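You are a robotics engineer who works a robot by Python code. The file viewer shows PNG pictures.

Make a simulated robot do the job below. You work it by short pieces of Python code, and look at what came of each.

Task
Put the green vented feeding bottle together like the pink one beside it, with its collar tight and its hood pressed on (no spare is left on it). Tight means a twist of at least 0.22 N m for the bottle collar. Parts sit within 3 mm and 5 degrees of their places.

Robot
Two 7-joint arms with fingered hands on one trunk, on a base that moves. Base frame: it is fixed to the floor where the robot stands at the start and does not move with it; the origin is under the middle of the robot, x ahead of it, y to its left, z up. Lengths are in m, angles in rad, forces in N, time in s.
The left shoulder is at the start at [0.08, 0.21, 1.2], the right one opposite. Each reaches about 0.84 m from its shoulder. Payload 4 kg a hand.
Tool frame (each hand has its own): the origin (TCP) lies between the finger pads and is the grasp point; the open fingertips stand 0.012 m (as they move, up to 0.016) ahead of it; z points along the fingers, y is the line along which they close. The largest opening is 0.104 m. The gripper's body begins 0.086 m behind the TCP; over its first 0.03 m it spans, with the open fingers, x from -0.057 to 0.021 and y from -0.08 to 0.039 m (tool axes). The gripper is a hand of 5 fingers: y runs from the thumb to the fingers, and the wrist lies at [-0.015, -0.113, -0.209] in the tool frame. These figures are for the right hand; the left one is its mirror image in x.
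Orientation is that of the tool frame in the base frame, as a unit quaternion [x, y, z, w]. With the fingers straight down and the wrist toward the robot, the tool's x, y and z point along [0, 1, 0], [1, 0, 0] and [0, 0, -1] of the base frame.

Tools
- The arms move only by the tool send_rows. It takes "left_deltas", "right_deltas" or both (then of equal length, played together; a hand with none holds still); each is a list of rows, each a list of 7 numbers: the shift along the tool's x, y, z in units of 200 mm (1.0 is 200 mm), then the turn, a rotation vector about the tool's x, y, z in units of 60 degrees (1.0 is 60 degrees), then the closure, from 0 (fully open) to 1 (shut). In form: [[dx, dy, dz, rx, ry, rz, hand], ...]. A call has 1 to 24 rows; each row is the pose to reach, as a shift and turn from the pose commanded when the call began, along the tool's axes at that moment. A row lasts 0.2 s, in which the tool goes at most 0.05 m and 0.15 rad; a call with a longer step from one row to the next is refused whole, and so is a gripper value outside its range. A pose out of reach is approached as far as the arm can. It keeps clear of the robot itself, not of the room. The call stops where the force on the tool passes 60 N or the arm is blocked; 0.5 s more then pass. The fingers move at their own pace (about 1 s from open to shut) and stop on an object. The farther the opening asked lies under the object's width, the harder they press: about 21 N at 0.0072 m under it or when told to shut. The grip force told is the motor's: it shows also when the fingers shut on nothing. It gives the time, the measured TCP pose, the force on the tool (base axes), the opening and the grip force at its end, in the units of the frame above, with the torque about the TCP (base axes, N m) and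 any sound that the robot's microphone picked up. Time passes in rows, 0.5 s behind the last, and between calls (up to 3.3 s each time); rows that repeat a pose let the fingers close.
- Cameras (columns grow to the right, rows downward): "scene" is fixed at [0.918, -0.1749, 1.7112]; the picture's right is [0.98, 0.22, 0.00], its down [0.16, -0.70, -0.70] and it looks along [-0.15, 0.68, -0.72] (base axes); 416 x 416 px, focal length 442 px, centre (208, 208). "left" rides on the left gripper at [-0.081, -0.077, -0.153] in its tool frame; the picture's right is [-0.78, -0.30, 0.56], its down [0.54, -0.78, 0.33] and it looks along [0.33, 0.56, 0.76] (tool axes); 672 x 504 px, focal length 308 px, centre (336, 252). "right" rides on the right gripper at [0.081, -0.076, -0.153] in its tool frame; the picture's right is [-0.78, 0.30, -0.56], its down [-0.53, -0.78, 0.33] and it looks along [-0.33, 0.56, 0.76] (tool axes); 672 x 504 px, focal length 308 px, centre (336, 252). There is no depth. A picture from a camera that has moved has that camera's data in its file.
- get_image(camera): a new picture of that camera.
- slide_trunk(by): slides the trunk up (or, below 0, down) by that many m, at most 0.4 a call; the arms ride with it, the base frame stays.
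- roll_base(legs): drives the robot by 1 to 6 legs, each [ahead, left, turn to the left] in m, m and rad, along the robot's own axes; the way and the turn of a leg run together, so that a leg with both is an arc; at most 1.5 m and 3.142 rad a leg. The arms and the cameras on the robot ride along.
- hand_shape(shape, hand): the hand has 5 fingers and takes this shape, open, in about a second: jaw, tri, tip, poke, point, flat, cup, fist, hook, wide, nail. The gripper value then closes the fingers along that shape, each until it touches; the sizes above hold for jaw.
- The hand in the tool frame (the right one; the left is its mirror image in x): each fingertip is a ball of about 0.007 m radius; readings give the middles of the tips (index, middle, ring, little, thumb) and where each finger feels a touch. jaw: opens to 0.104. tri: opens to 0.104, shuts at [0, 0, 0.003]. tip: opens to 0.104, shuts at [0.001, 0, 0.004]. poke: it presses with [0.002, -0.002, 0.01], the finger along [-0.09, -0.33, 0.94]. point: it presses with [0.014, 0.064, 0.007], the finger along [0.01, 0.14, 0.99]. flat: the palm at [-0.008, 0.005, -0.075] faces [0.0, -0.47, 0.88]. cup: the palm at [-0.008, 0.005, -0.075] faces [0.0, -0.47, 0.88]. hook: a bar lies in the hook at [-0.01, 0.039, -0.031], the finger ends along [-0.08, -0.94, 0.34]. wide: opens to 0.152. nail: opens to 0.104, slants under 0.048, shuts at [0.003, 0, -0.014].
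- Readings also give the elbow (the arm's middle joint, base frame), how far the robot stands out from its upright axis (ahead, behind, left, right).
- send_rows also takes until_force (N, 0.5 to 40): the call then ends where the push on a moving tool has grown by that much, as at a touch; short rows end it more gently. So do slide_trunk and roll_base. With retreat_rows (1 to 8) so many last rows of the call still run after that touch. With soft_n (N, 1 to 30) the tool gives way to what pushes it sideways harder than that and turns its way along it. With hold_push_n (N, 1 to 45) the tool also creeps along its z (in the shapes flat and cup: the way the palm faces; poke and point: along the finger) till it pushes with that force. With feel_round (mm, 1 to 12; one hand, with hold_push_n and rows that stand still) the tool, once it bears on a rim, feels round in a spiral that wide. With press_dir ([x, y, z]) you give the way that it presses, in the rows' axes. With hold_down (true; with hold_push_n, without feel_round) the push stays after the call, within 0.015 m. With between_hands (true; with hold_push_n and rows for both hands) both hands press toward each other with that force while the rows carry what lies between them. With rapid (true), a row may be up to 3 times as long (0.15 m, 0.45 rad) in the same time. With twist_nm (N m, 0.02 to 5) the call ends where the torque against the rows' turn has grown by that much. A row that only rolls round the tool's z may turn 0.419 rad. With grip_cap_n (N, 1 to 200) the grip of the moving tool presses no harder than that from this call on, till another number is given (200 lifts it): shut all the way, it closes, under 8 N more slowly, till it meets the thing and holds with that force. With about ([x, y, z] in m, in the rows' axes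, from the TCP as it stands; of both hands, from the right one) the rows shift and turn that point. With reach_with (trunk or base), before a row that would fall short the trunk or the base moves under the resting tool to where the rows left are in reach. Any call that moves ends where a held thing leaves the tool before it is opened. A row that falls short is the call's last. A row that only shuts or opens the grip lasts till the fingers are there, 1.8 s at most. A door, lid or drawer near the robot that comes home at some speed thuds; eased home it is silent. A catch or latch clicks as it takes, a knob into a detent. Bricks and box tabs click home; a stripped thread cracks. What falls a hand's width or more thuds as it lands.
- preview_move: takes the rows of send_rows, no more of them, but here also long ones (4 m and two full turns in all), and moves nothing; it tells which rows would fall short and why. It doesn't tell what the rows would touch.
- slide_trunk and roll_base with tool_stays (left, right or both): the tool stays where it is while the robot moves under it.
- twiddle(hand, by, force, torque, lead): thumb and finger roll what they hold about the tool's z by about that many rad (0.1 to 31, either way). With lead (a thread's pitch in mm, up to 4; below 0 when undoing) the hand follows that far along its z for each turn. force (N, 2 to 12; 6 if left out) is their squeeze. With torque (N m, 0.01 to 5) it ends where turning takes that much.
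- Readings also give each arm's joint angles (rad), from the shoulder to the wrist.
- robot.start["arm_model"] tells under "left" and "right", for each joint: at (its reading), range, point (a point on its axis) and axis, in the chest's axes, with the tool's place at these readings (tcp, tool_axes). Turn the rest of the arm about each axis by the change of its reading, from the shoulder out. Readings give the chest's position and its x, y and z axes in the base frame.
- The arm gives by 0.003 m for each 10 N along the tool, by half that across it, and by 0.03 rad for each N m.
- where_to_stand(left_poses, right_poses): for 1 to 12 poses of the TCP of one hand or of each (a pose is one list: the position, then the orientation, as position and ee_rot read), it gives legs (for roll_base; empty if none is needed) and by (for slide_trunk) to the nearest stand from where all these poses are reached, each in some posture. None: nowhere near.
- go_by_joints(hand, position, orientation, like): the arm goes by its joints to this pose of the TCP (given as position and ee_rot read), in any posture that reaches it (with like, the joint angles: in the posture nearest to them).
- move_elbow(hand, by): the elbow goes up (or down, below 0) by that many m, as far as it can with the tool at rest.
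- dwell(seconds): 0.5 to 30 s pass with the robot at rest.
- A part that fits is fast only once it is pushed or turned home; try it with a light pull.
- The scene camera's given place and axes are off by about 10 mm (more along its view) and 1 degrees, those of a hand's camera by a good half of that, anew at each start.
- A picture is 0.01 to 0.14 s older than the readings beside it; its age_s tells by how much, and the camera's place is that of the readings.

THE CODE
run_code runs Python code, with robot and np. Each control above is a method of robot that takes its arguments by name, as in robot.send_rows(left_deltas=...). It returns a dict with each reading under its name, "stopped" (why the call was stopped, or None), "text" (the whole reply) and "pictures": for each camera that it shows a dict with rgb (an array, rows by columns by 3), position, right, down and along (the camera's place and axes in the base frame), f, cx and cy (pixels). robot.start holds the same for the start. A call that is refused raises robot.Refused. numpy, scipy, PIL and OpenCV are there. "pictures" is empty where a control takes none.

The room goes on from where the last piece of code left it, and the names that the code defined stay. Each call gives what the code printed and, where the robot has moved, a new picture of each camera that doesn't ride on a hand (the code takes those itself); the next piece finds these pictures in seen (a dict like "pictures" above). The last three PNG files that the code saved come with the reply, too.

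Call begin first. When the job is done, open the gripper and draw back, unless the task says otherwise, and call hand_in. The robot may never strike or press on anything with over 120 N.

Request:
begin()

```text
The code runs in /workdir/runs/start0.
time: 0.0
left_position: [0.4474, 0.4173, 1.1412]
left_ee_rot: [0.706, 0.708, -0.001, 0.0]
left_ft_force: [0.7, 0.0, 0.0]
left_moment: [0.01, 0.01, 0.01]
left_finger_gap: 0.1036
left_finger_force: 0.0
left_shape: jaw
left_fingertips: [[-0.0064, 0.0578, 0.0033], [0.0109, 0.0592, 0.0046], [0.0277, 0.0594, 0.0007], [0.0421, 0.0569, -0.0186], [0.0003, -0.0586, 0.0021]]
left_joint angles: [1.311, 1.374, -0.742, 1.698, 1.274, -1.772, 0.161]
left_elbow: [0.1444, 0.4964, 1.127]
right_position: [0.5647, 0.0511, 1.1011]
right_ee_rot: [0.707, 0.707, 0.0, 0.001]
right_ft_force: [-0.3, -0.5, 0.3]
right_moment: [0.0, -0.01, 0.0]
right_finger_gap: 0.1033
right_finger_force: 0.1
right_shape: jaw
right_fingertips: [[0.0057, 0.0578, 0.0025], [-0.0111, 0.059, 0.0037], [-0.0281, 0.0591, 0.0005], [-0.043, 0.0567, -0.0187], [0.0, -0.0588, 0.0017]]
right_joint angles: [-0.162, 1.326, -0.719, 1.293, 0.367, -1.881, 0.82]
right_elbow: [0.3665, -0.1762, 1.1149]
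trunk travel left (down, up): [-0.575, 0.265]
robot x, y, heading: [-0.0018, 0.0006, -0.007]
stands out: [0.641, 0.27, 0.56, 0.282]
chest position: [0.0024, 0.0024, 1.1995]
chest axes: [[1.0, 0.0, -0.0027], [0.0, 1.0, -0.0016], [0.0027, 0.0016, 1.0]]
at 0 s; pictures: scene
```

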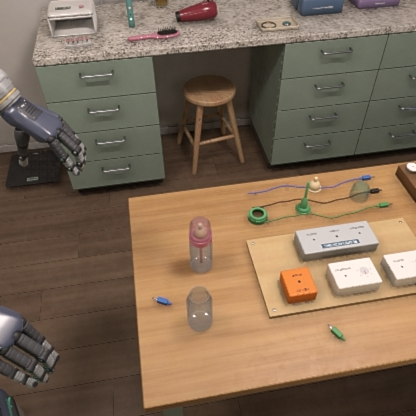

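```python
from PIL import Image
import json
print({k:v for k,v in robot.start.items() if k not in('pictures','text')})
def sv(p,name,scale=1):
    im=Image.fromarray(np.asarray(p['rgb']).astype(np.uint8))
    if scale!=1: im=im.resize((int(im.width*scale),int(im.height*scale)),Image.LANCZOS)
    im.save(name)
P={}
for c in ['scene','left','right']:
    r=robot.get_image(camera=c)
    p=r['pictures'][c];P[c]=p
    print(c,{k:v for k,v in p.items() if k!='rgb'})
    sv(p,c+'.png',3 if c=='scene' else 1.5)
```

```text
{'stopped': None, 'time': 0.0, 'left_position': [0.4474, 0.4173, 1.1412], 'left_ee_rot': [0.706, 0.708, -0.001, 0.0], 'left_ft_force': [0.7, 0.0, 0.0], 'left_moment': [0.01, 0.01, 0.01], 'left_finger_gap': 0.1036, 'left_finger_force': 0.0, 'left_shape': 'jaw', 'left_fingertips': [[-0.0064, 0.0578, 0.0033], [0.0109, 0.0592, 0.0046], [0.0277, 0.0594, 0.0007], [0.0421, 0.0569, -0.0186], [0.0003, -0.0586, 0.0021]], 'left_joint angles': [1.311, 1.374, -0.742, 1.698, 1.274, -1.772, 0.161], 'left_elbow': [0.1444, 0.4964, 1.127], 'right_position': [0.5647, 0.0511, 1.1011], 'right_ee_rot': [0.707, 0.707, 0.0, 0.001], 'right_ft_force': [-0.3, -0.5, 0.3], 'right_moment': [0.0, -0.01, 0.0], 'right_finger_gap': 0.1033, 'right_finger_force': 0.1, 'right_shape': 'jaw', 'right_fingertips': [[0.0057, 0.0578, 0.0025], [-0.0111, 0.059, 0.0037], [-0.0281, 0.0591, 0.0005], [-0.043, 0.0567, -0.0187], [0.0, -0.0588, 0.0017]], 'right_joint angles': [-0.162, 1.326, -0.719, 1.293, 0.367, -1.881, 0.82], 'right_elbow': [0.3665, -0.1762, 1.1149], 'trunk travel left (down, up)': [-0.575, 0.265], 'robot x, y, heading': [-0.0018, 0.0006, -0.007], 'stands out': [0.641, 0.27, 0.56, 0.282], 'chest position': [0.0024, 0.0024, 1.1995], 'chest axes': [[1.0, 0.0, -0.0027], [0.0, 1.0, -0.0016], [0.0027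, 0.0016, 1.0]], 'arm_model': {'left': {'at': [1.30987, 1.37427, -0.74264, 1.69873, 1.27479, -1.77099, 0.16092], 'range': [[-1.8675, 1.8675], [-1.15192, 2.16421], [-2.56563, 2.56563], [0.03491, 2.56563], [-2.86234, 2.86234], [-2.00713, 2.00713], [-3.00197, 3.00197]], 'point': [[0.0766, 0.208, 0.0706], [0.0768, 0.2081, 0.0006], [0.0996, 0.2934, -0.0168], [0.1391, 0.4932, -0.0718], [0.1947, 0.4594, 0.0015], [0.3274, 0.4274, 0.1531], [0.3698, 0.4275, 0.0973]], 'axis': [[-0.0027, -0.0016, 1.0], [0.9662, -0.2579, 0.0022], [-0.2535, -0.9479, 0.1932], [0.6795, -0.3166, -0.6618], [-0.6505, 0.1571, -0.743], [-0.1263, -0.9871, -0.0981], [-0.6045, -0.0018, 0.7966]], 'slides': [False, False, False, False, False, False, False], 'tcp': [0.4416, 0.4128, -0.0558], 'tool_axes': [[-0.0013, 1.0, 0.0013], [1.0, 0.0013, 0.0034], [0.0034, 0.0013, -1.0]]}, 'right': {'at': [-0.16249, 1.32593, -0.71908, 1.29294, 0.36652, -1.88146, 0.82083], 'range': [[-1.8675, 1.8675], [-1.15192, 2.16421], [-2.56563, 2.56563], [0.03491, 2.56563], [-2.86234, 2.86234], [-2.00713, 2.00713], [-3.00197, 3.00197]], 'point': [[0.0766, -0.212, 0.07], [0.0768, -0.2119, 0.0], [0.163, -0.1977, -0.0216], [0.3628, -0.1782, -0.0865], [0.3766, -0.1108, -0.0167], [0.4442, 0.0311, 0.1133], [0.4866, 0.0312, 0.0576]], 'axis': [[0.0027, 0.0016, -1.0], [0.1618, -0.9868, -0.0011], [0.958, 0.1573, -0.2396], [0.2776, -0.7177, 0.6387], [0.3315, 0.6955, 0.6374], [0.5823, -0.6824, 0.4418], [0.6054, 0.0014, -0.7959]], 'slides': [False, False, False, False, False, False, False], 'tcp': [0.5586, 0.0465, -0.0954], 'tool_axes': [[0.0001, 1.0, 0.0018], [1.0, -0.0001, 0.0045], [0.0045, 0.0018, -1.0]]}}}
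scene {'position': array([ 0.918 , -0.1749,  1.7112]), 'right': array([0.9763, 0.2163, 0.    ]), 'down': array([ 0.1551, -0.7001, -0.697 ]), 'along': array([-0.1508,  0.6805, -0.717 ]), 'f': 441.6, 'cx': 208.0, 'cy': 208.0, 'age_s': 0.095}
left {'position': array([0.3726, 0.3346, 1.2949]), 'right': array([-0.295 , -0.7782, -0.5545]), 'down': array([-0.7776,  0.5327, -0.3339]), 'along': array([ 0.5552,  0.3326, -0.7623]), 'f': 308.0, 'cx': 336.0, 'cy': 252.0, 'age_s': 0.029}
right {'position': array([0.4872, 0.1292, 1.2525]), 'right': array([ 0.2959, -0.7756,  0.5577]), 'down': array([-0.777 , -0.5349, -0.3317]), 'along': array([ 0.5556, -0.3352, -0.7608]), 'f': 308.0, 'cx': 336.0, 'cy': 252.0, 'age_s': 0.044}
at 0 s; pictures: scene.png, left.png, right.png
```

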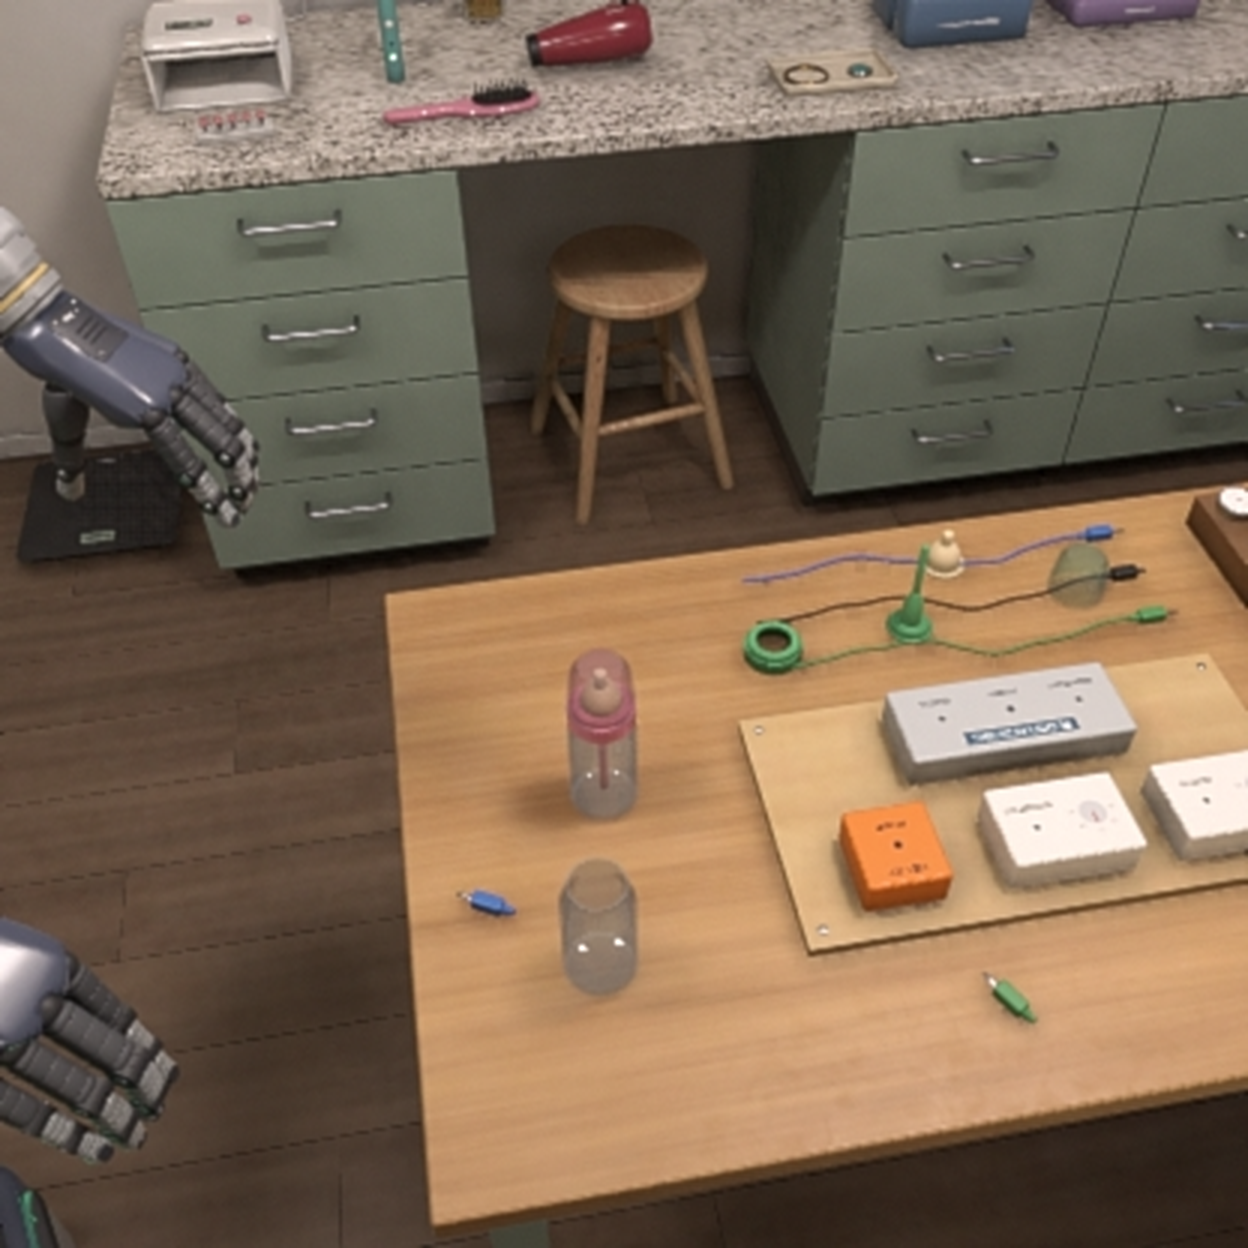

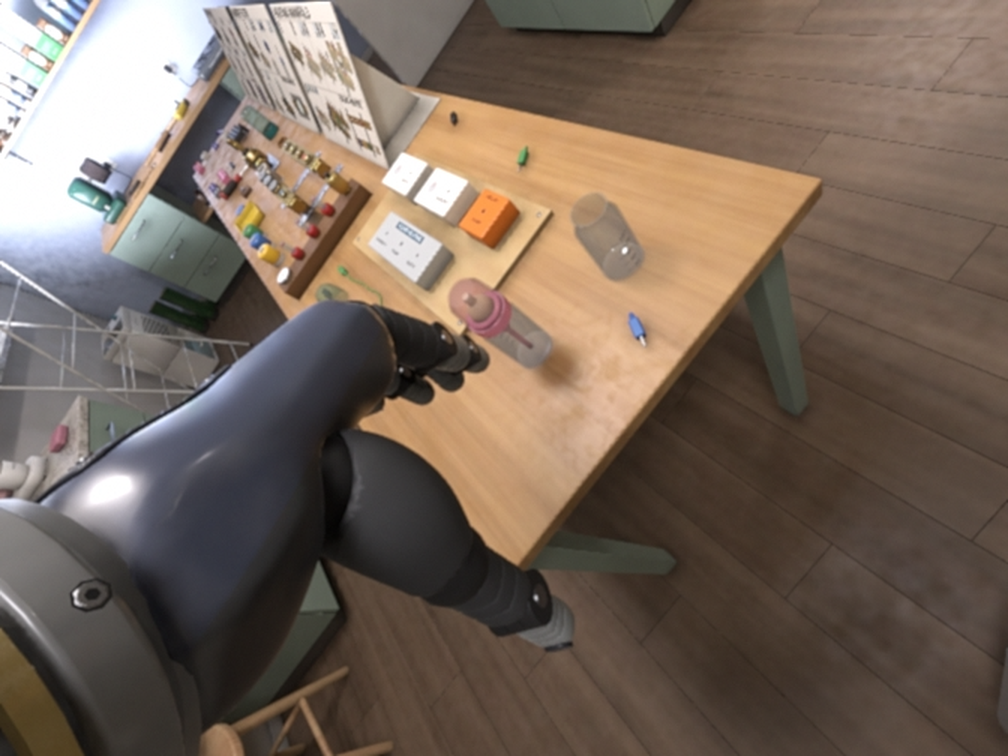

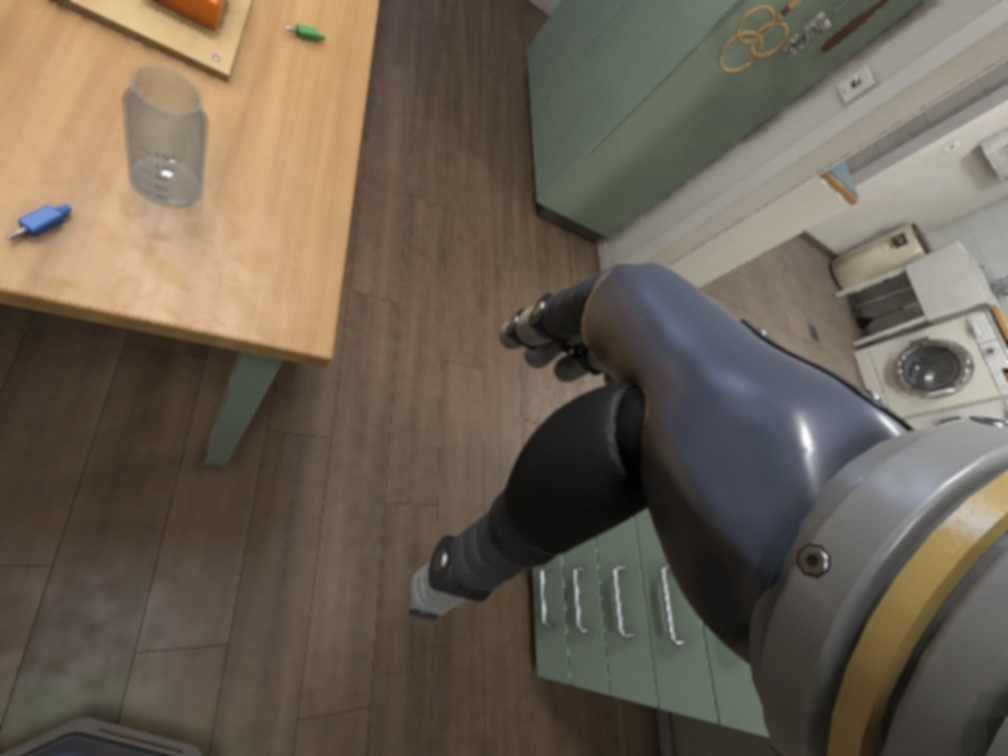

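```python
from scipy.spatial.transform import Rotation as Rot
import cv2
np.set_printoptions(precision=4,suppress=True)
def ray(p,u,v):
    d=np.array(p['along'])+np.array(p['right'])*(u-p['cx'])/p['f']+np.array(p['down'])*(v-p['cy'])/p['f']
    return np.array(p['position']),d/np.linalg.norm(d)
def tri(obs):
    A=np.zeros((3,3));b=np.zeros(3)
    rs=[ray(*o) for o in obs]
    for o,d in rs:
        M=np.eye(3)-np.outer(d,d);A+=M;b+=M@o
    x=np.linalg.solve(A,b)
    return x,[round(float(np.linalg.norm(np.cross(x-o,d))),4) for o,d in rs]
def onz(p,u,v,z):
    o,d=ray(p,u,v);return o+d*(z-o[2])/d[2]
def proj(p,x):
    d=np.array(x)-np.array(p['position']);z=d@np.array(p['along'])
    return np.array([p['cx']+p['f']*(d@np.array(p['right']))/z,p['cy']+p['f']*(d@np.array(p['down']))/z])
S,L,R=P['scene'],P['left'],P['right']
print('corner near right',tri([(S,433/3,1224/3),(L,822/1.5,180/1.5),(R,332/1.5,358/1.5)]))
print('corner near left',tri([(S,386/3,595/3),(L,524/1.5,568/1.5)]))
print('blue plug',tri([(S,490/3,903/3),(L,637/1.5,327/1.5),(R,42/1.5,221/1.5)]))
print('green plug',tri([(S,1012/3,998/3),(L,523/1.5,156/1.5),(R,309/1.5,33/1.5)]))
print('bottle mouth',tri([(S,598/3,885/3),(L,590/1.5,210/1.5),(R,165/1.5,90/1.5)]))
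print('bottle bottom',tri([(S,600/3,965/3),(L,622/1.5,260/1.5),(R,166/1.5,180/1.5)]))
print('pink teat top',tri([(S,600/3,676/3),(L,468/1.5,298/1.5)]))
def crop(p,box,name,scale):
    im=Image.fromarray(np.asarray(p['rgb']).astype(np.uint8)).crop(box)
    im=im.resize((int(im.width*scale),int(im.height*scale)),Image.BICUBIC);im.save(name)
crop(S,(230,160,400,240),'a.png',8)
crop(S,(160,205,240,340),'b.png',8)
```

```text
corner near right (array([0.7193, 0.1188, 0.7909]), [0.0028, 0.002, 0.0009])
corner near left (array([0.4985, 0.6232, 0.8261]), [0.0246, 0.0246])
blue plug (array([0.6868, 0.3647, 0.7957]), [0.0024, 0.0021, 0.0012])
green plug (array([1.0967, 0.3681, 0.8013]), [0.001, 0.0018, 0.0026])
bottle mouth (array([0.7853, 0.3332, 0.9037]), [0.0011, 0.0019, 0.0013])
bottle bottom (array([0.7865, 0.3335, 0.7952]), [0.001, 0.0003, 0.0012])
pink teat top (array([0.7507, 0.4942, 0.9441]), [0.0001, 0.0001])
at 0 s; pictures: a.png, b.png
```

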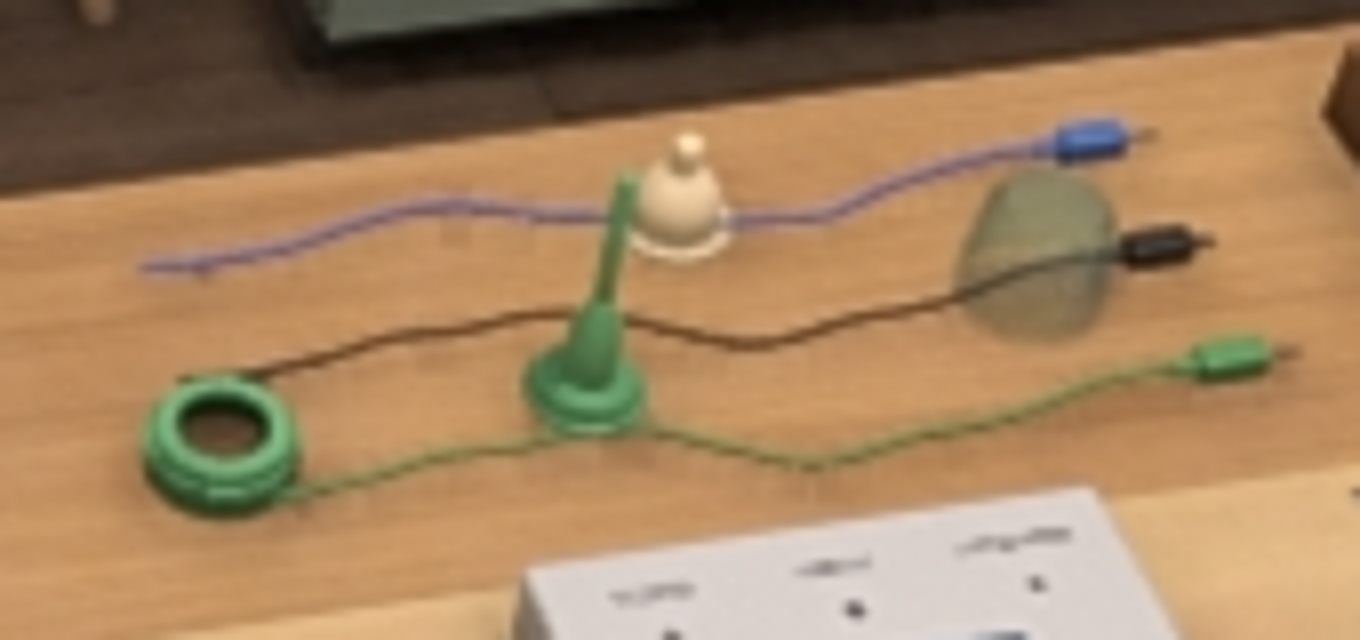

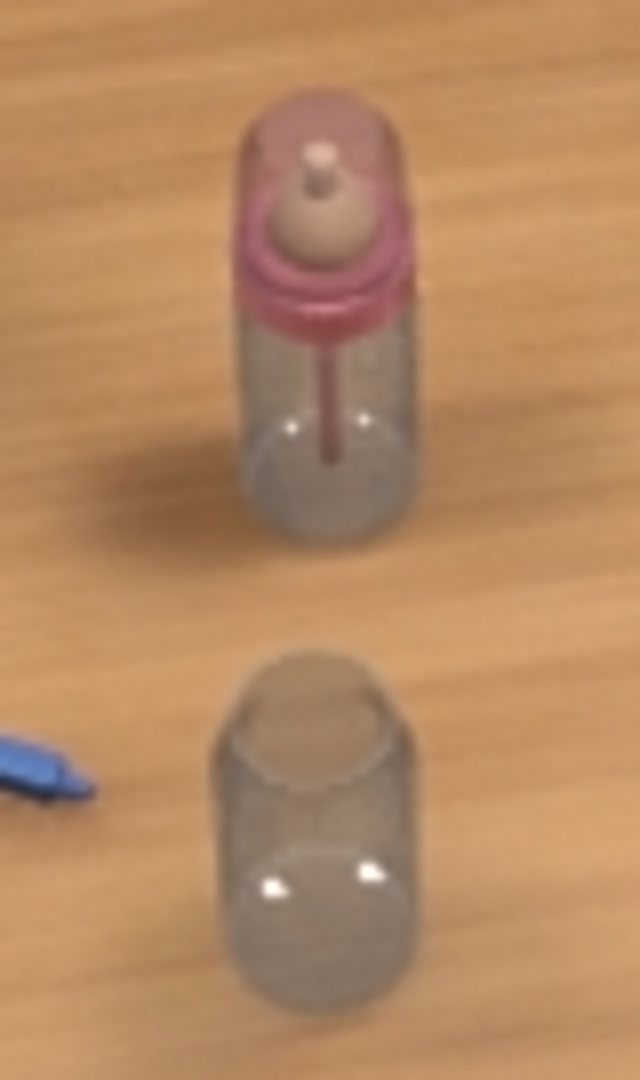

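```python
Z=0.792
for n,(u,v) in dict(c_nr=(433/3,1224/3),c_nl=(386/3,595/3),farleft=(1200/3,487/3),farright=(1248/3,1082/3),collar=(230+222/8,160+455/8),vent=(230+587/8,160+392/8),teat=(230+680/8,160+228/8),hood=(230+1030/8,160+288/8),pink=(160+330/8,205+480/8),bottle=(160+322/8,205+930/8),board1=(740/3,720/3),board2=(811/3,950/3),board3=(1210/3,657/3),orange=(900/3,870/3),wood=(1190/3,523/3)).items():
    print(n,onz(S,u,v,Z))
print(onz(L,524/1.5,568/1.5,Z),onz(L,822/1.5,180/1.5,Z))
crop(L,(120,0,450,260),'a.png',4)
crop(R,(0,0,250,200),'b.png',4)
```

```text
c_nr [0.721  0.1208 0.792 ]
c_nl [0.4863 0.6856 0.792 ]
farleft [1.2852 1.0322 0.792 ]
farright [1.266  0.3436 0.792 ]
collar [0.8706 0.6937 0.792 ]
vent [0.9953 0.7533 0.792 ]
teat [1.0237 0.8482 0.792 ]
hood [1.1527 0.8435 0.792 ]
pink [0.752  0.4935 0.792 ]
bottle [0.7865 0.3353 0.792 ]
board1 [0.8532 0.602  0.792 ]
board2 [0.944  0.3825 0.792 ]
board3 [1.2746 0.7748 0.792 ]
orange [1.0064 0.4719 0.792 ]
wood [1.2704 0.9692 0.792 ]
[0.4938 0.6166 0.792 ] [0.717  0.1179 0.792 ]
at 0 s; pictures: a.png, b.png
```

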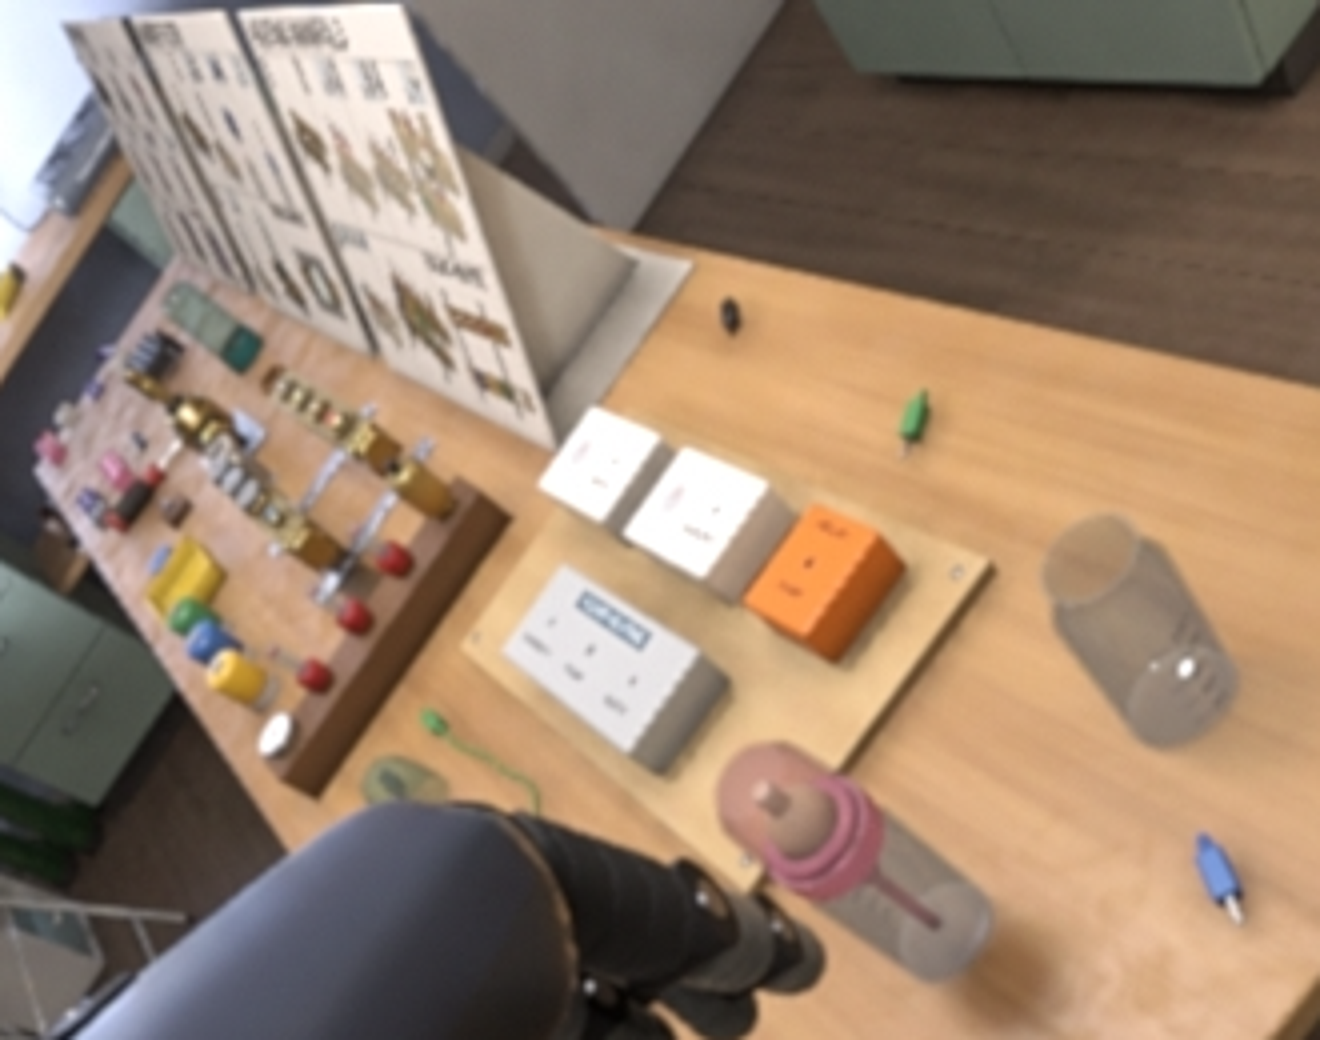

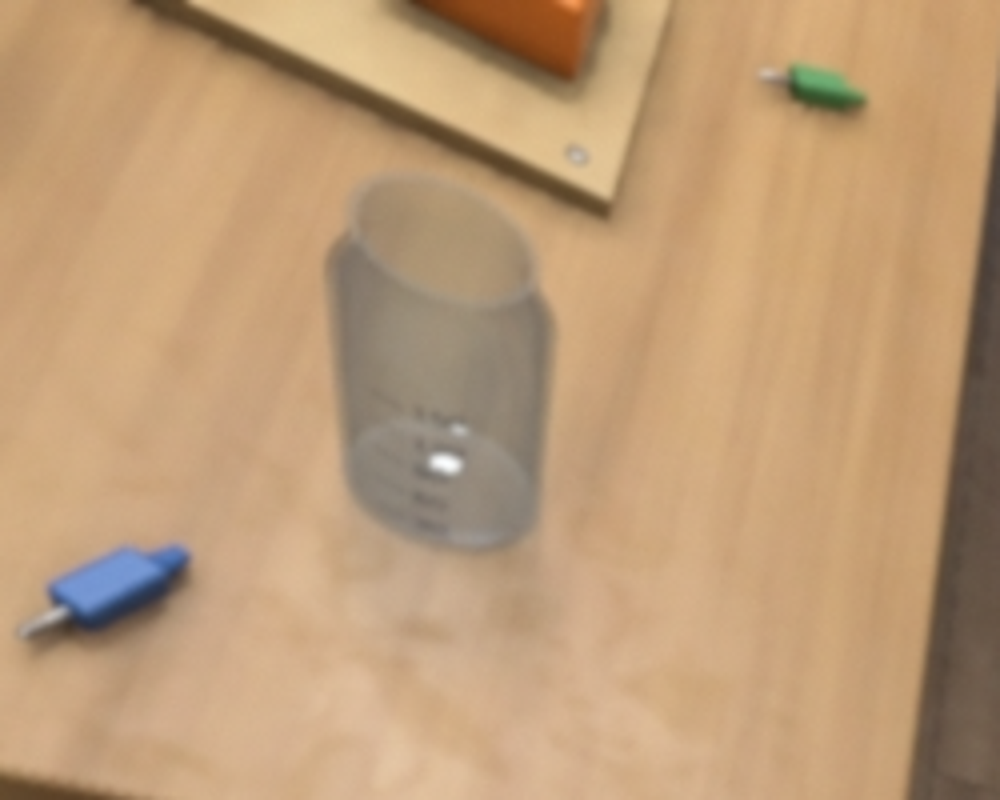

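```python
O=np.array([0.719,0.119]);ang=np.arctan2(1.0322-0.6856,1.2852-0.4863)
print(np.degrees(ang),np.degrees(np.arctan2(0.3436-0.1208,1.266-0.721)))
ang=np.radians(22.7)
A=np.array([np.cos(ang),np.sin(ang)]);B=np.array([-np.sin(ang),np.cos(ang)])
def tb(x): return np.array([(x[:2]-O)@A,(x[:2]-O)@B])
for n,(u,v,z) in dict(cab1=(235,572,0),cab2=(492,542,0),cab3=(812,503,0),cab4=(1248,455,0),stool1=(583,522,0),stool2=(727,490,0),scale=(20,560,0),scale2=(180,545,0),counter=(105,195,.9),counter2=(1248,80,.9)).items():
    x=onz(S,u/3,v/3,z);print(n,x,tb(x))
for n,(u,v,z) in dict(leg1=(795,410,0),leg2=(672,562,0)).items():
    x=onz(L,u/1.5,v/1.5,z);print(n,x,tb(x))
x=onz(R,215/1.5,462/1.5,0);print(x,tb(x))
print(tb(np.zeros(2)))
print(robot.start['text'])
```

```text
23.453444081685628 22.23510419578902
cab1 [-0.1826  1.4242 -0.    ] [-0.3281  1.552 ]
cab2 [0.2637 1.6085 0.    ] [0.1547 1.5498]
cab3 [0.8488 1.8553 0.    ] [0.7898 1.5517]
cab4 [1.7061 2.2    0.    ] [1.7137 1.5389]
stool1 [0.4202 1.7024 0.    ] [0.3354 1.576 ]
stool2 [0.6782 1.8582 0.    ] [0.6336 1.6202]
scale [-0.5931  1.367   0.    ] [-0.7288  1.6576]
scale2 [-0.3164  1.4712  0.    ] [-0.4334  1.6471]
counter [-0.0454  1.1831  0.9   ] [-0.2946  1.2767]
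counter2 [1.38   1.8397 0.9   ] [1.2739 1.3323]
leg1 [0.7327 0.1969 0.    ] [0.0427 0.0666]
leg2 [0.5358 0.6436 0.    ] [0.0334 0.5547]
[0.7326 0.1856 0.    ] [0.0383 0.0562]
[-0.7092  0.1677]
time: 0.0
left_position: [0.4474, 0.4173, 1.1412]
left_ee_rot: [0.706, 0.708, -0.001, 0.0]
left_ft_force: [0.7, 0.0, 0.0]
left_moment: [0.01, 0.01, 0.01]
left_finger_gap: 0.1036
left_finger_force: 0.0
left_shape: jaw
left_fingertips: [[-0.0064, 0.0578, 0.0033], [0.0109, 0.0592, 0.0046], [0.0277, 0.0594, 0.0007], [0.0421, 0.0569, -0.0186], [0.0003, -0.0586, 0.0021]]
left_joint angles: [1.311, 1.374, -0.742, 1.698, 1.274, -1.772, 0.161]
left_elbow: [0.1444, 0.4964, 1.127]
right_position: [0.5647, 0.0511, 1.1011]
right_ee_rot: [0.707, 0.707, 0.0, 0.001]
right_ft_force: [-0.3, -0.5, 0.3]
right_moment: [0.0, -0.01, 0.0]
right_finger_gap: 0.1033
right_finger_force: 0.1
right_shape: jaw
right_fingertips: [[0.0057, 0.0578, 0.0025], [-0.0111, 0.059, 0.0037], [-0.0281, 0.0591, 0.0005], [-0.043, 0.0567, -0.0187], [0.0, -0.0588, 0.0017]]
right_joint angles: [-0.162, 1.326, -0.719, 1.293, 0.367, -1.881, 0.82]
right_elbow: [0.3665, -0.1762, 1.1149]
trunk travel left (down, up): [-0.575, 0.265]
robot x, y, heading: [-0.0018, 0.0006, -0.007]
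stands out: [0.641, 0.27, 0.56, 0.282]
chest position: [0.0024, 0.0024, 1.1995]
chest axes: [[1.0, 0.0, -0.0027], [0.0, 1.0, -0.0016], [0.0027, 0.0016, 1.0]]
at 0 s; pictures: none, as the robot has not moved
```

```python
import time, pickle
from scipy.spatial.transform import Slerp
ST={'r':robot.start}
GR={'left':0.0,'right':0.0}
def upd(r):
    if 'left_position' in r: ST['r']=r
    return r
def pose(h):
    r=ST['r'];return np.array(r[h+'_position'],float),Rot.from_quat(r[h+'_ee_rot'])
def brief(r,h=None):
    for hh in ([h] if h else ['left','right']):
        print(hh,'p',r[hh+'_position'],'F',r[hh+'_ft_force'],'M',r[hh+'_moment'],'gap',r[hh+'_finger_gap'],'gf',r[hh+'_finger_force'],'q',r[hh+'_joint angles'])
    ex={k:v for k,v in r.items() if ('touch' in k or 'sound' in k or 'heard' in k)}
    print(' t',r['time'],'stopped',r['stopped'],ex)
def Rzy(z,y):
    z=np.array(z,float);z/=np.linalg.norm(z);y=np.array(y,float);y-=z*(y@z);y/=np.linalg.norm(y)
    return Rot.from_matrix(np.column_stack([np.cross(y,z),y,z]))
def Rdown(yaw_deg):
    a=np.radians(yaw_deg);return Rzy([0,0,-1],[np.cos(a),np.sin(a),0])
def mkrows(p0,R0,p1,R1,g,step=0.03,astep=0.12,n=None):
    dp=R0.inv().apply(np.array(p1)-p0);rv=(R0.inv()*R1).as_rotvec()
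    if n is None: n=max(1,int(np.ceil(max(np.linalg.norm(dp)/step,np.linalg.norm(rv)/astep))))
    return [list(dp*(i/n)/0.2)+list(rv*(i/n)/(np.pi/3))+[g] for i in range(1,n+1)]
def prev(h,p1,R1):
    p0,R0=pose(h)
    rows=mkrows(p0,R0,p1,R1,GR[h],n=8)
    r=robot.preview_move(**{h+'_deltas':rows});print(r['text']);return r
def move(h,p1,R1=None,g=None,step=0.03,astep=0.12,quiet=False,hold=0,**kw):
    if g is not None: GR[h]=g
    if R1 is None: R1=pose(h)[1]
    while True:
        p0,R0=pose(h)
        rows=mkrows(p0,R0,p1,R1,GR[h],step,astep)
        last=len(rows)+hold<=24
        if last: rows=rows+[rows[-1]]*hold
        else: rows=rows[:min(24,len(rows)-1)]
        r=upd(robot.send_rows(**{h+'_deltas':rows},**kw))
        if last or r['stopped']: break
        if np.linalg.norm(pose(h)[0]-p0)<1e-3 and (pose(h)[1]*R0.inv()).magnitude()<0.02: break
    p,Rr=pose(h)
    if not quiet:
        brief(r,h);print(' err mm',np.round((p-p1)*1000,1),'deg',round(np.degrees((Rr*R1.inv()).magnitude()),2))
    return r
IM=[]
def shot(c,name=None,scale=1.5):
    r=robot.get_image(camera=c);p=dict(r['pictures'][c]);p['cam']=c
    if c!='scene': p['tp'],p['tR']=pose(c)
    p['id']=len(IM);IM.append(p)
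    if name: sv(p,name,scale)
    print('img',p['id'],c)
    return p
r=robot.get_image(camera='left');print(r.keys());print(r['text'])
prev('left',[0.60,0.56,1.03],Rdown(0))
```

```text
dict_keys(['stopped', 'text', 'taken', 'pictures'])
taken
every row is in reach
left fingertips at the last pose, as now bent (base frame): [[0.657, 0.552, 1.027], [0.658, 0.569, 1.026], [0.659, 0.586, 1.03], [0.656, 0.601, 1.049], [0.54, 0.558, 1.028]]
at 0 s; pictures: scene
```

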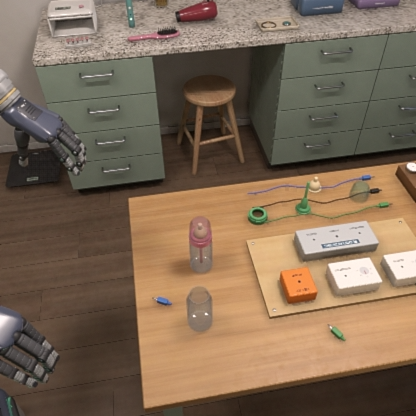

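```python
def T(a,b,z=None):
    x=O+a*A+b*B
    return x if z is None else np.array([x[0],x[1],z])
A3=np.array([*A,0]);B3=np.array([*B,0]);UP=np.array([0,0,1.])
def base():
    return np.array(ST['r']['robot x, y, heading'])
def legto(xy):
    x,y,h=base();d=np.array(xy)-[x,y]
    return [float(np.cos(h)*d[0]+np.sin(h)*d[1]),float(-np.sin(h)*d[0]+np.cos(h)*d[1]),0]
r=upd(robot.roll_base(legs=[legto(T(-0.40,0.25)),[0,0,float(ang-base()[2])]]))
print(r['text'])
shot('left','l.png');shot('right','r.png')
```

```text
time: 3.5
left_position: [0.5016, 0.7516, 1.14]
left_ee_rot: [0.553, 0.833, -0.002, 0.0]
left_ft_force: [1.0, -0.3, -0.3]
left_moment: [0.02, 0.02, 0.0]
left_finger_gap: 0.1036
left_finger_force: 0.1
left_shape: jaw
left_fingertips: [[-0.0064, 0.0578, 0.0033], [0.0109, 0.0592, 0.0046], [0.0277, 0.0594, 0.0007], [0.0421, 0.0569, -0.0186], [0.0003, -0.0586, 0.0021]]
left_joint angles: [1.307, 1.375, -0.744, 1.698, 1.276, -1.772, 0.162]
left_elbow: [0.1932, 0.7046, 1.1251]
right_position: [0.7518, 0.4582, 1.1007]
right_ee_rot: [0.554, 0.833, -0.001, 0.0]
right_ft_force: [0.2, -0.1, -0.3]
right_moment: [0.04, 0.01, 0.0]
right_finger_gap: 0.1033
right_finger_force: 0.1
right_shape: jaw
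right_fingertips: [[0.0057, 0.0578, 0.0025], [-0.0111, 0.059, 0.0037], [-0.0281, 0.0591, 0.0005], [-0.043, 0.0567, -0.0187], [0.0, -0.0588, 0.0017]]
right_joint angles: [-0.161, 1.326, -0.719, 1.292, 0.367, -1.881, 0.819]
right_elbow: [0.6578, 0.1729, 1.1146]
trunk travel left (down, up): [-0.575, 0.265]
robot x, y, heading: [0.2475, 0.1953, 0.4]
stands out: [0.641, 0.27, 0.559, 0.283]
chest position: [0.2523, 0.1975, 1.1991]
chest axes: [[0.9214, 0.3886, -0.0028], [-0.3886, 0.9214, -0.001], [0.0022, 0.002, 1.0]]
img 0 left
img 1 right
at 3 s; pictures: scene, l.png, r.png
```

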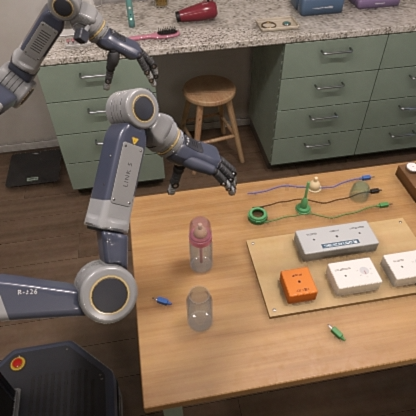

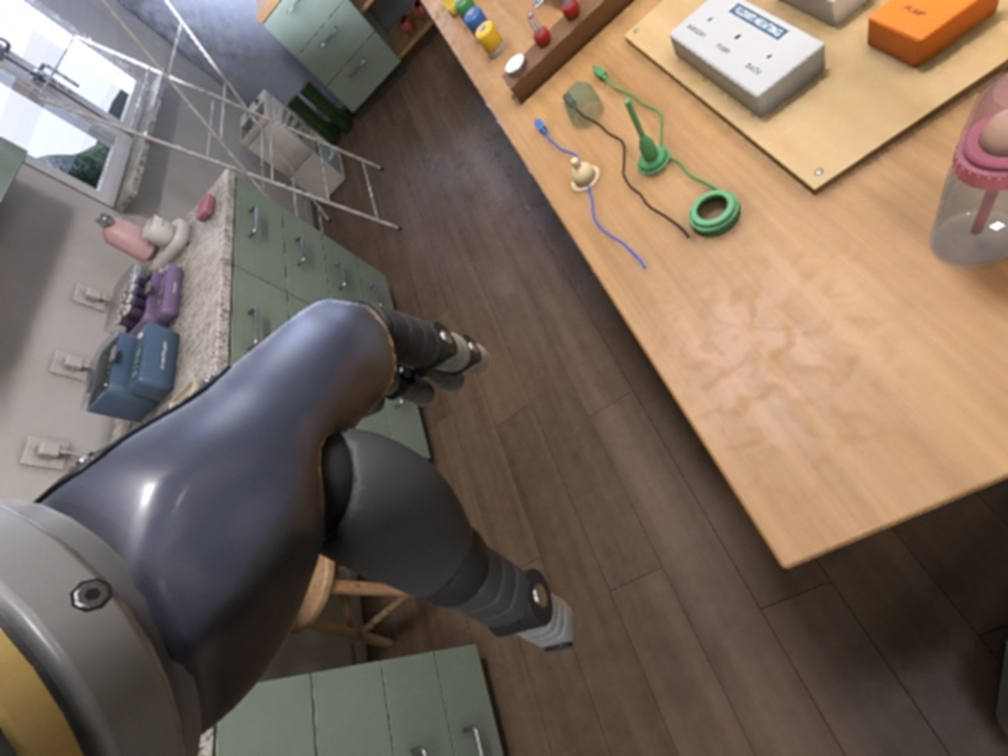

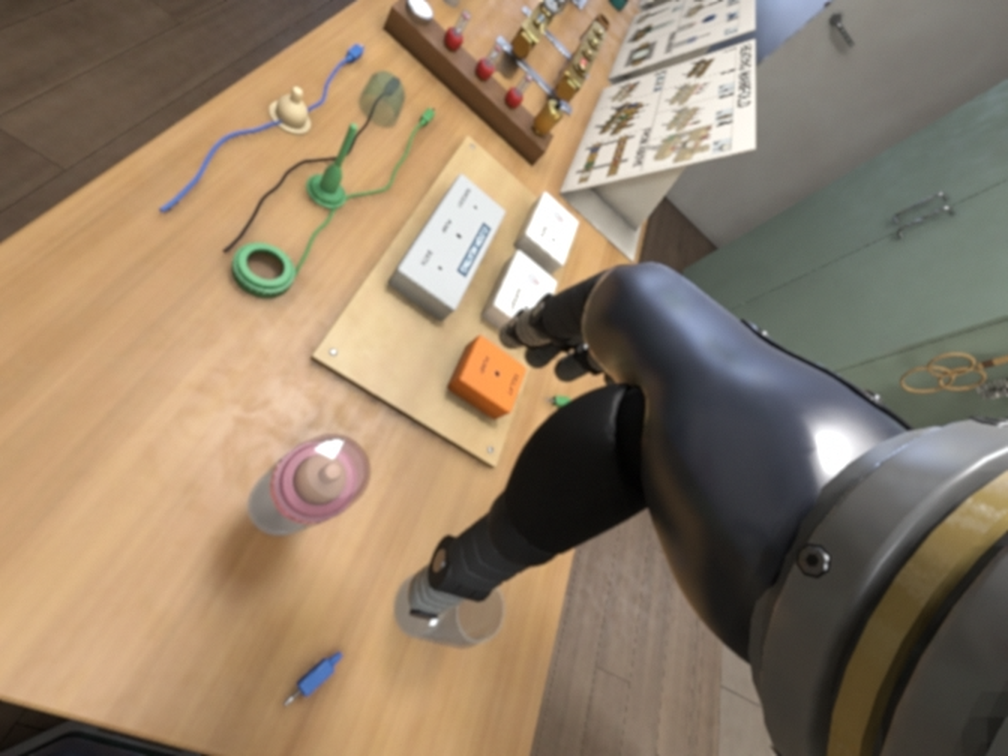

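```python
Y0=np.degrees(ang)
for i,(a,b,z,yaw) in enumerate([(0.17,0.10,1.08,20),(0.20,0.05,1.02,55),(0.10,0.12,1.02,-10)]):
    move('right',T(a,b,z),Rdown(Y0+yaw))
    shot('right',f'r{i}.png')
```

```text
right p [0.8374, 0.2758, 1.0803] F [0.1, -0.1, -0.3] M [0.01, -0.03, 0.01] gap 0.1033 gf 0.0 q [0.379, 1.115, -0.557, 1.567, 0.677, -1.796, 0.145]
 t 5.3 stopped None {}
 err mm [ 0.2 -1.1  0.3] deg 0.27
img 2 right
right p [0.8815, 0.2434, 1.0207] F [0.4, 0.0, -1.5] M [0.0, 0.03, -0.01] gap 0.1033 gf 0.1 q [0.469, 1.107, -0.501, 1.18, 1.026, -1.689, -0.689]
 t 7.5 stopped None {}
 err mm [-2.7  1.1  0.7] deg 0.38
img 3 right
right p [0.7659, 0.2676, 1.0196] F [-0.4, 0.7, 0.7] M [-0.01, 0.03, 0.01] gap 0.1033 gf 0.1 q [0.3, 0.873, -0.71, 1.892, 0.227, -2.004, 0.703]
 t 10.1 stopped None {}
 err mm [ 1.  -0.7 -0.4] deg 0.17
img 4 right
at 10 s; pictures: scene, r0.png, r1.png, r2.png
```

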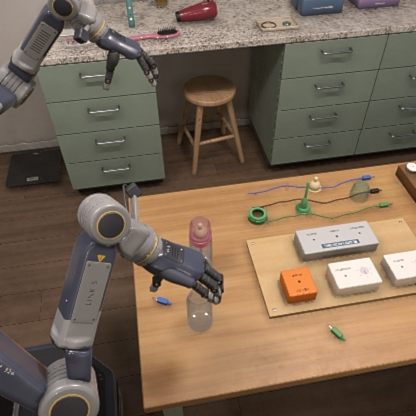

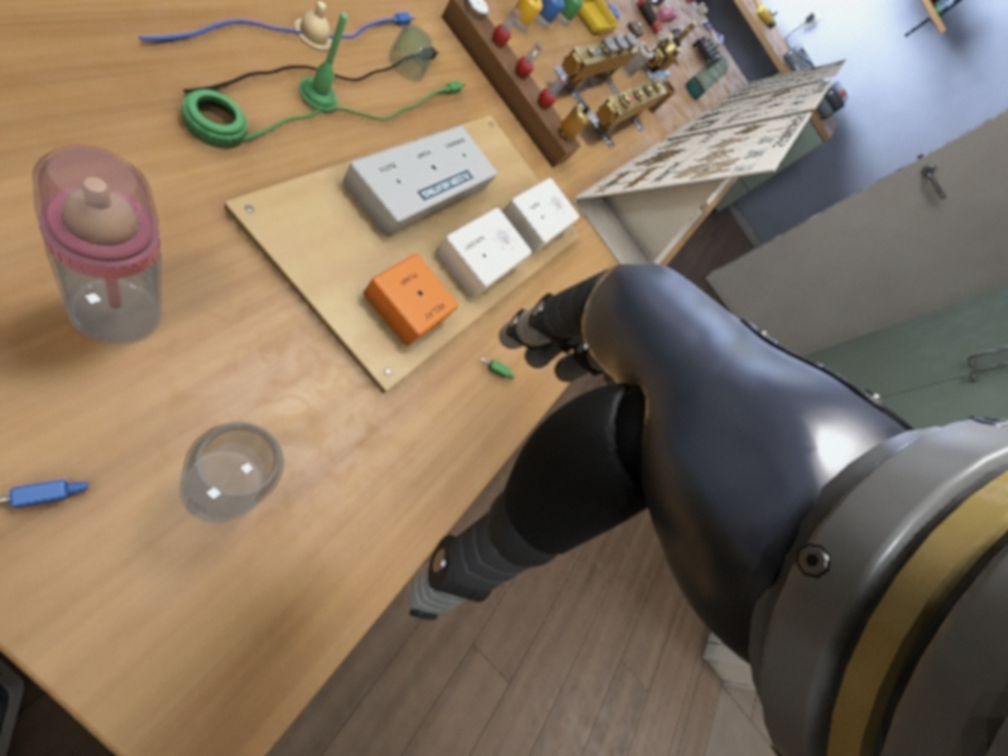

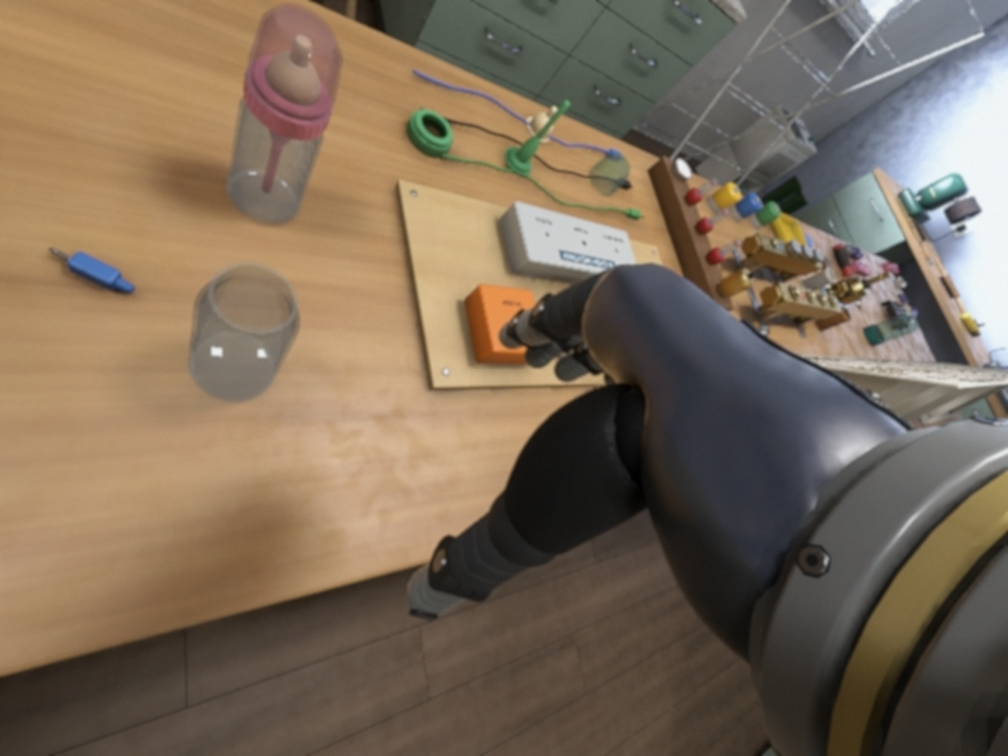

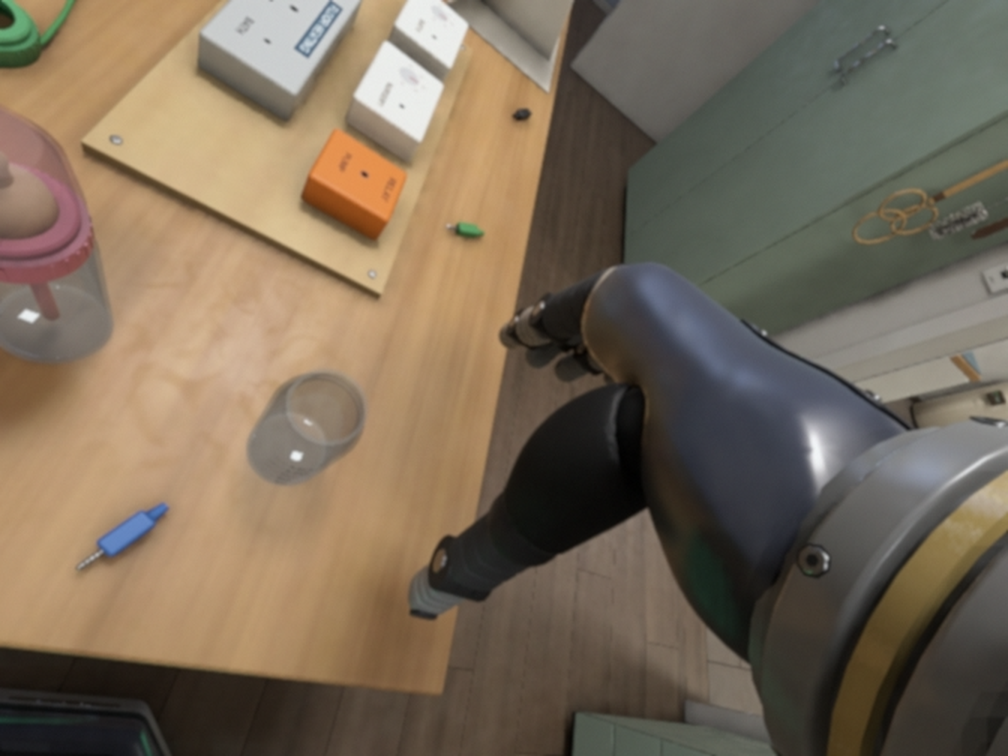

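```python
from scipy.optimize import least_squares
AM=robot.start['arm_model']
def chest(r=None):
    r=r or ST['r'];M=np.array(r['chest axes']).T
    return np.array(r['chest position']),Rot.from_matrix(M)
def fkc(h,q):
    m=AM[h];Rr=np.eye(3);t=np.zeros(3);pts=[]
    for i in range(7):
        ax=np.array(m['axis'][i]);ax=ax/np.linalg.norm(ax);pt=np.array(m['point'][i])
        pts.append(Rr@pt+t)
        Ri=Rot.from_rotvec(ax*(q[i]-m['at'][i])).as_matrix()
        t=t+Rr@(pt-Ri@pt);Rr=Rr@Ri
    return Rr@np.array(m['tcp'])+t,Rot.from_matrix(Rr@np.array(m['tool_axes']).T),np.array(pts)
def fk(h,q,ch=None):
    c,Rc=ch or chest();p,Rr,pts=fkc(h,q);return c+Rc.apply(p),Rc*Rr,c+Rc.apply(pts)
def qnow(h): return np.array(ST['r'][h+'_joint angles'])
for h in ['left','right']:
    p,Rr,pts=fk(h,qnow(h));print(p,pose(h)[0],np.degrees((Rr*pose(h)[1].inv()).magnitude()),pts[3],ST['r'][h+'_elbow'])
def ik(h,p,Rr,q0=None,ch=None,w=0.003,margin=0.05):
    q0=qnow(h) if q0 is None else np.array(q0);rg=np.array(AM[h]['range']);lo=rg[:,0]+margin;hi=rg[:,1]-margin
    def f(q):
        pp,RR,_=fk(h,q,ch);return np.r_[pp-p,0.2*(RR*Rr.inv()).as_rotvec(),w*(q-q0)]
    s=least_squares(f,np.clip(q0,lo+1e-4,hi-1e-4),bounds=(lo,hi),xtol=1e-5,ftol=1e-6)
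    return s.x,np.linalg.norm(s.fun[:6])
def iks(h,p,Rr,ch=None,n=14,seed=0):
    rg=np.array(AM[h]['range']);rs=np.random.RandomState(seed);out=[]
    for i in range(n):
        q0=qnow(h) if i==0 else rs.uniform(rg[:,0],rg[:,1])*0.7+0.3*rg.mean(1)
        q,e=ik(h,p,Rr,q0,ch)
        if e<0.002: out.append((q,fk(h,q,ch)[2][3],np.min(np.minimum(q-rg[:,0],rg[:,1]-q))))
    return out
def hd(deg): 
    a=np.radians(Y0+deg);return np.array([np.cos(a),np.sin(a),0])
def Rside(h,head,tilt=0):
    # fingers toward heading (table frame), tilted down about the closing axis; index finger up
    z=hd(head)*np.cos(np.radians(tilt))-UP*np.sin(np.radians(tilt))
    y=hd(head-90) if h=='right' else hd(head+90)
    return Rzy(z,y)
tp=T(0.144,0.172,0.90)-0.10*hd(50)
prev('right',tp,Rside('right',50,10))
for q,e,m in iks('right',tp,Rside('right',50,10)): print(q,tb(e),e[2],round(m,2))
```

```text
[0.4983 0.7492 1.1415] [0.5013 0.7525 1.14  ] 0.17696967076548054 [0.1886 0.7051 1.1263] [0.1907, 0.7054, 1.1269]
[0.7638 0.2658 1.0206] [0.7659 0.2676 1.0196] 0.24099452048380382 [0.6252 0.0401 0.9943] [0.6266, 0.0388, 0.9959]
every row is in reach
right fingertips at the last pose, as now bent (base frame): [[0.813, 0.224, 0.906], [0.813, 0.222, 0.889], [0.811, 0.216, 0.873], [0.803, 0.196, 0.862], [0.7, 0.257, 0.9]]
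[ 0.8135 -0.3769 -0.4297  1.8343  1.2866 -0.6144 -0.0468] [-0.4173  0.1269] 0.9264517953986586 0.73
[-0.0278 -0.3323  0.1415  1.8346  1.3718 -0.3324  0.1047] [-0.4402  0.0396] 0.9215008437237244 0.73
[-1.8175 -1.0547  0.6908  1.8322  1.9467  0.8447  0.5107] [-0.2697 -0.2231] 1.0638912767093038 0.05
[ 0.0681 -0.3284  0.0754  1.8354  1.3593 -0.3648  0.0927] [-0.4389  0.0495] 0.921105079956864 0.73
[-0.3025 -0.3546  0.327   1.8371 -1.7788  0.239  -2.952 ] [-0.4418  0.0099] 0.9238509094017378 0.05
[ 0.1481 -0.3277  0.0195  1.8336  1.3651 -0.3891  0.0657] [-0.4378  0.0575] 0.9210498524392827 0.73
[ 0.5525 -0.3441 -0.2604  1.8345  1.3207 -0.5195  0.0007] [-0.4281  0.0984] 0.922784148837923 0.73
[-0.7966 -0.4569  0.6153  1.8338 -2.3452  0.0289 -2.2162] [-0.4344 -0.057 ] 0.9365485385216832 0.52
[ 0.6367 -0.3522 -0.3169  1.8353  1.3068 -0.5486 -0.01  ] [-0.425   0.1073] 0.9236656684157915 0.73
[-0.7827 -0.4524  0.6091  1.8343 -2.2084  0.0363 -2.3588] [-0.4349 -0.0547] 0.9359262182992338 0.64
[ 0.3851 -0.3325 -0.1449  1.8326  1.347  -0.4652  0.0216] [-0.4329  0.0812] 0.9215545232062918 0.73
[-0.8198 -0.4643  0.6257  1.834   0.3192 -0.0219  1.4121] [-0.4335 -0.0608] 0.9375937986363548 0.69
[-0.0286 -0.3327  0.1418  1.8333  1.3811 -0.331   0.0956] [-0.4403  0.0396] 0.9215543105498599 0.73
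at 10 s; pictures: scene
```

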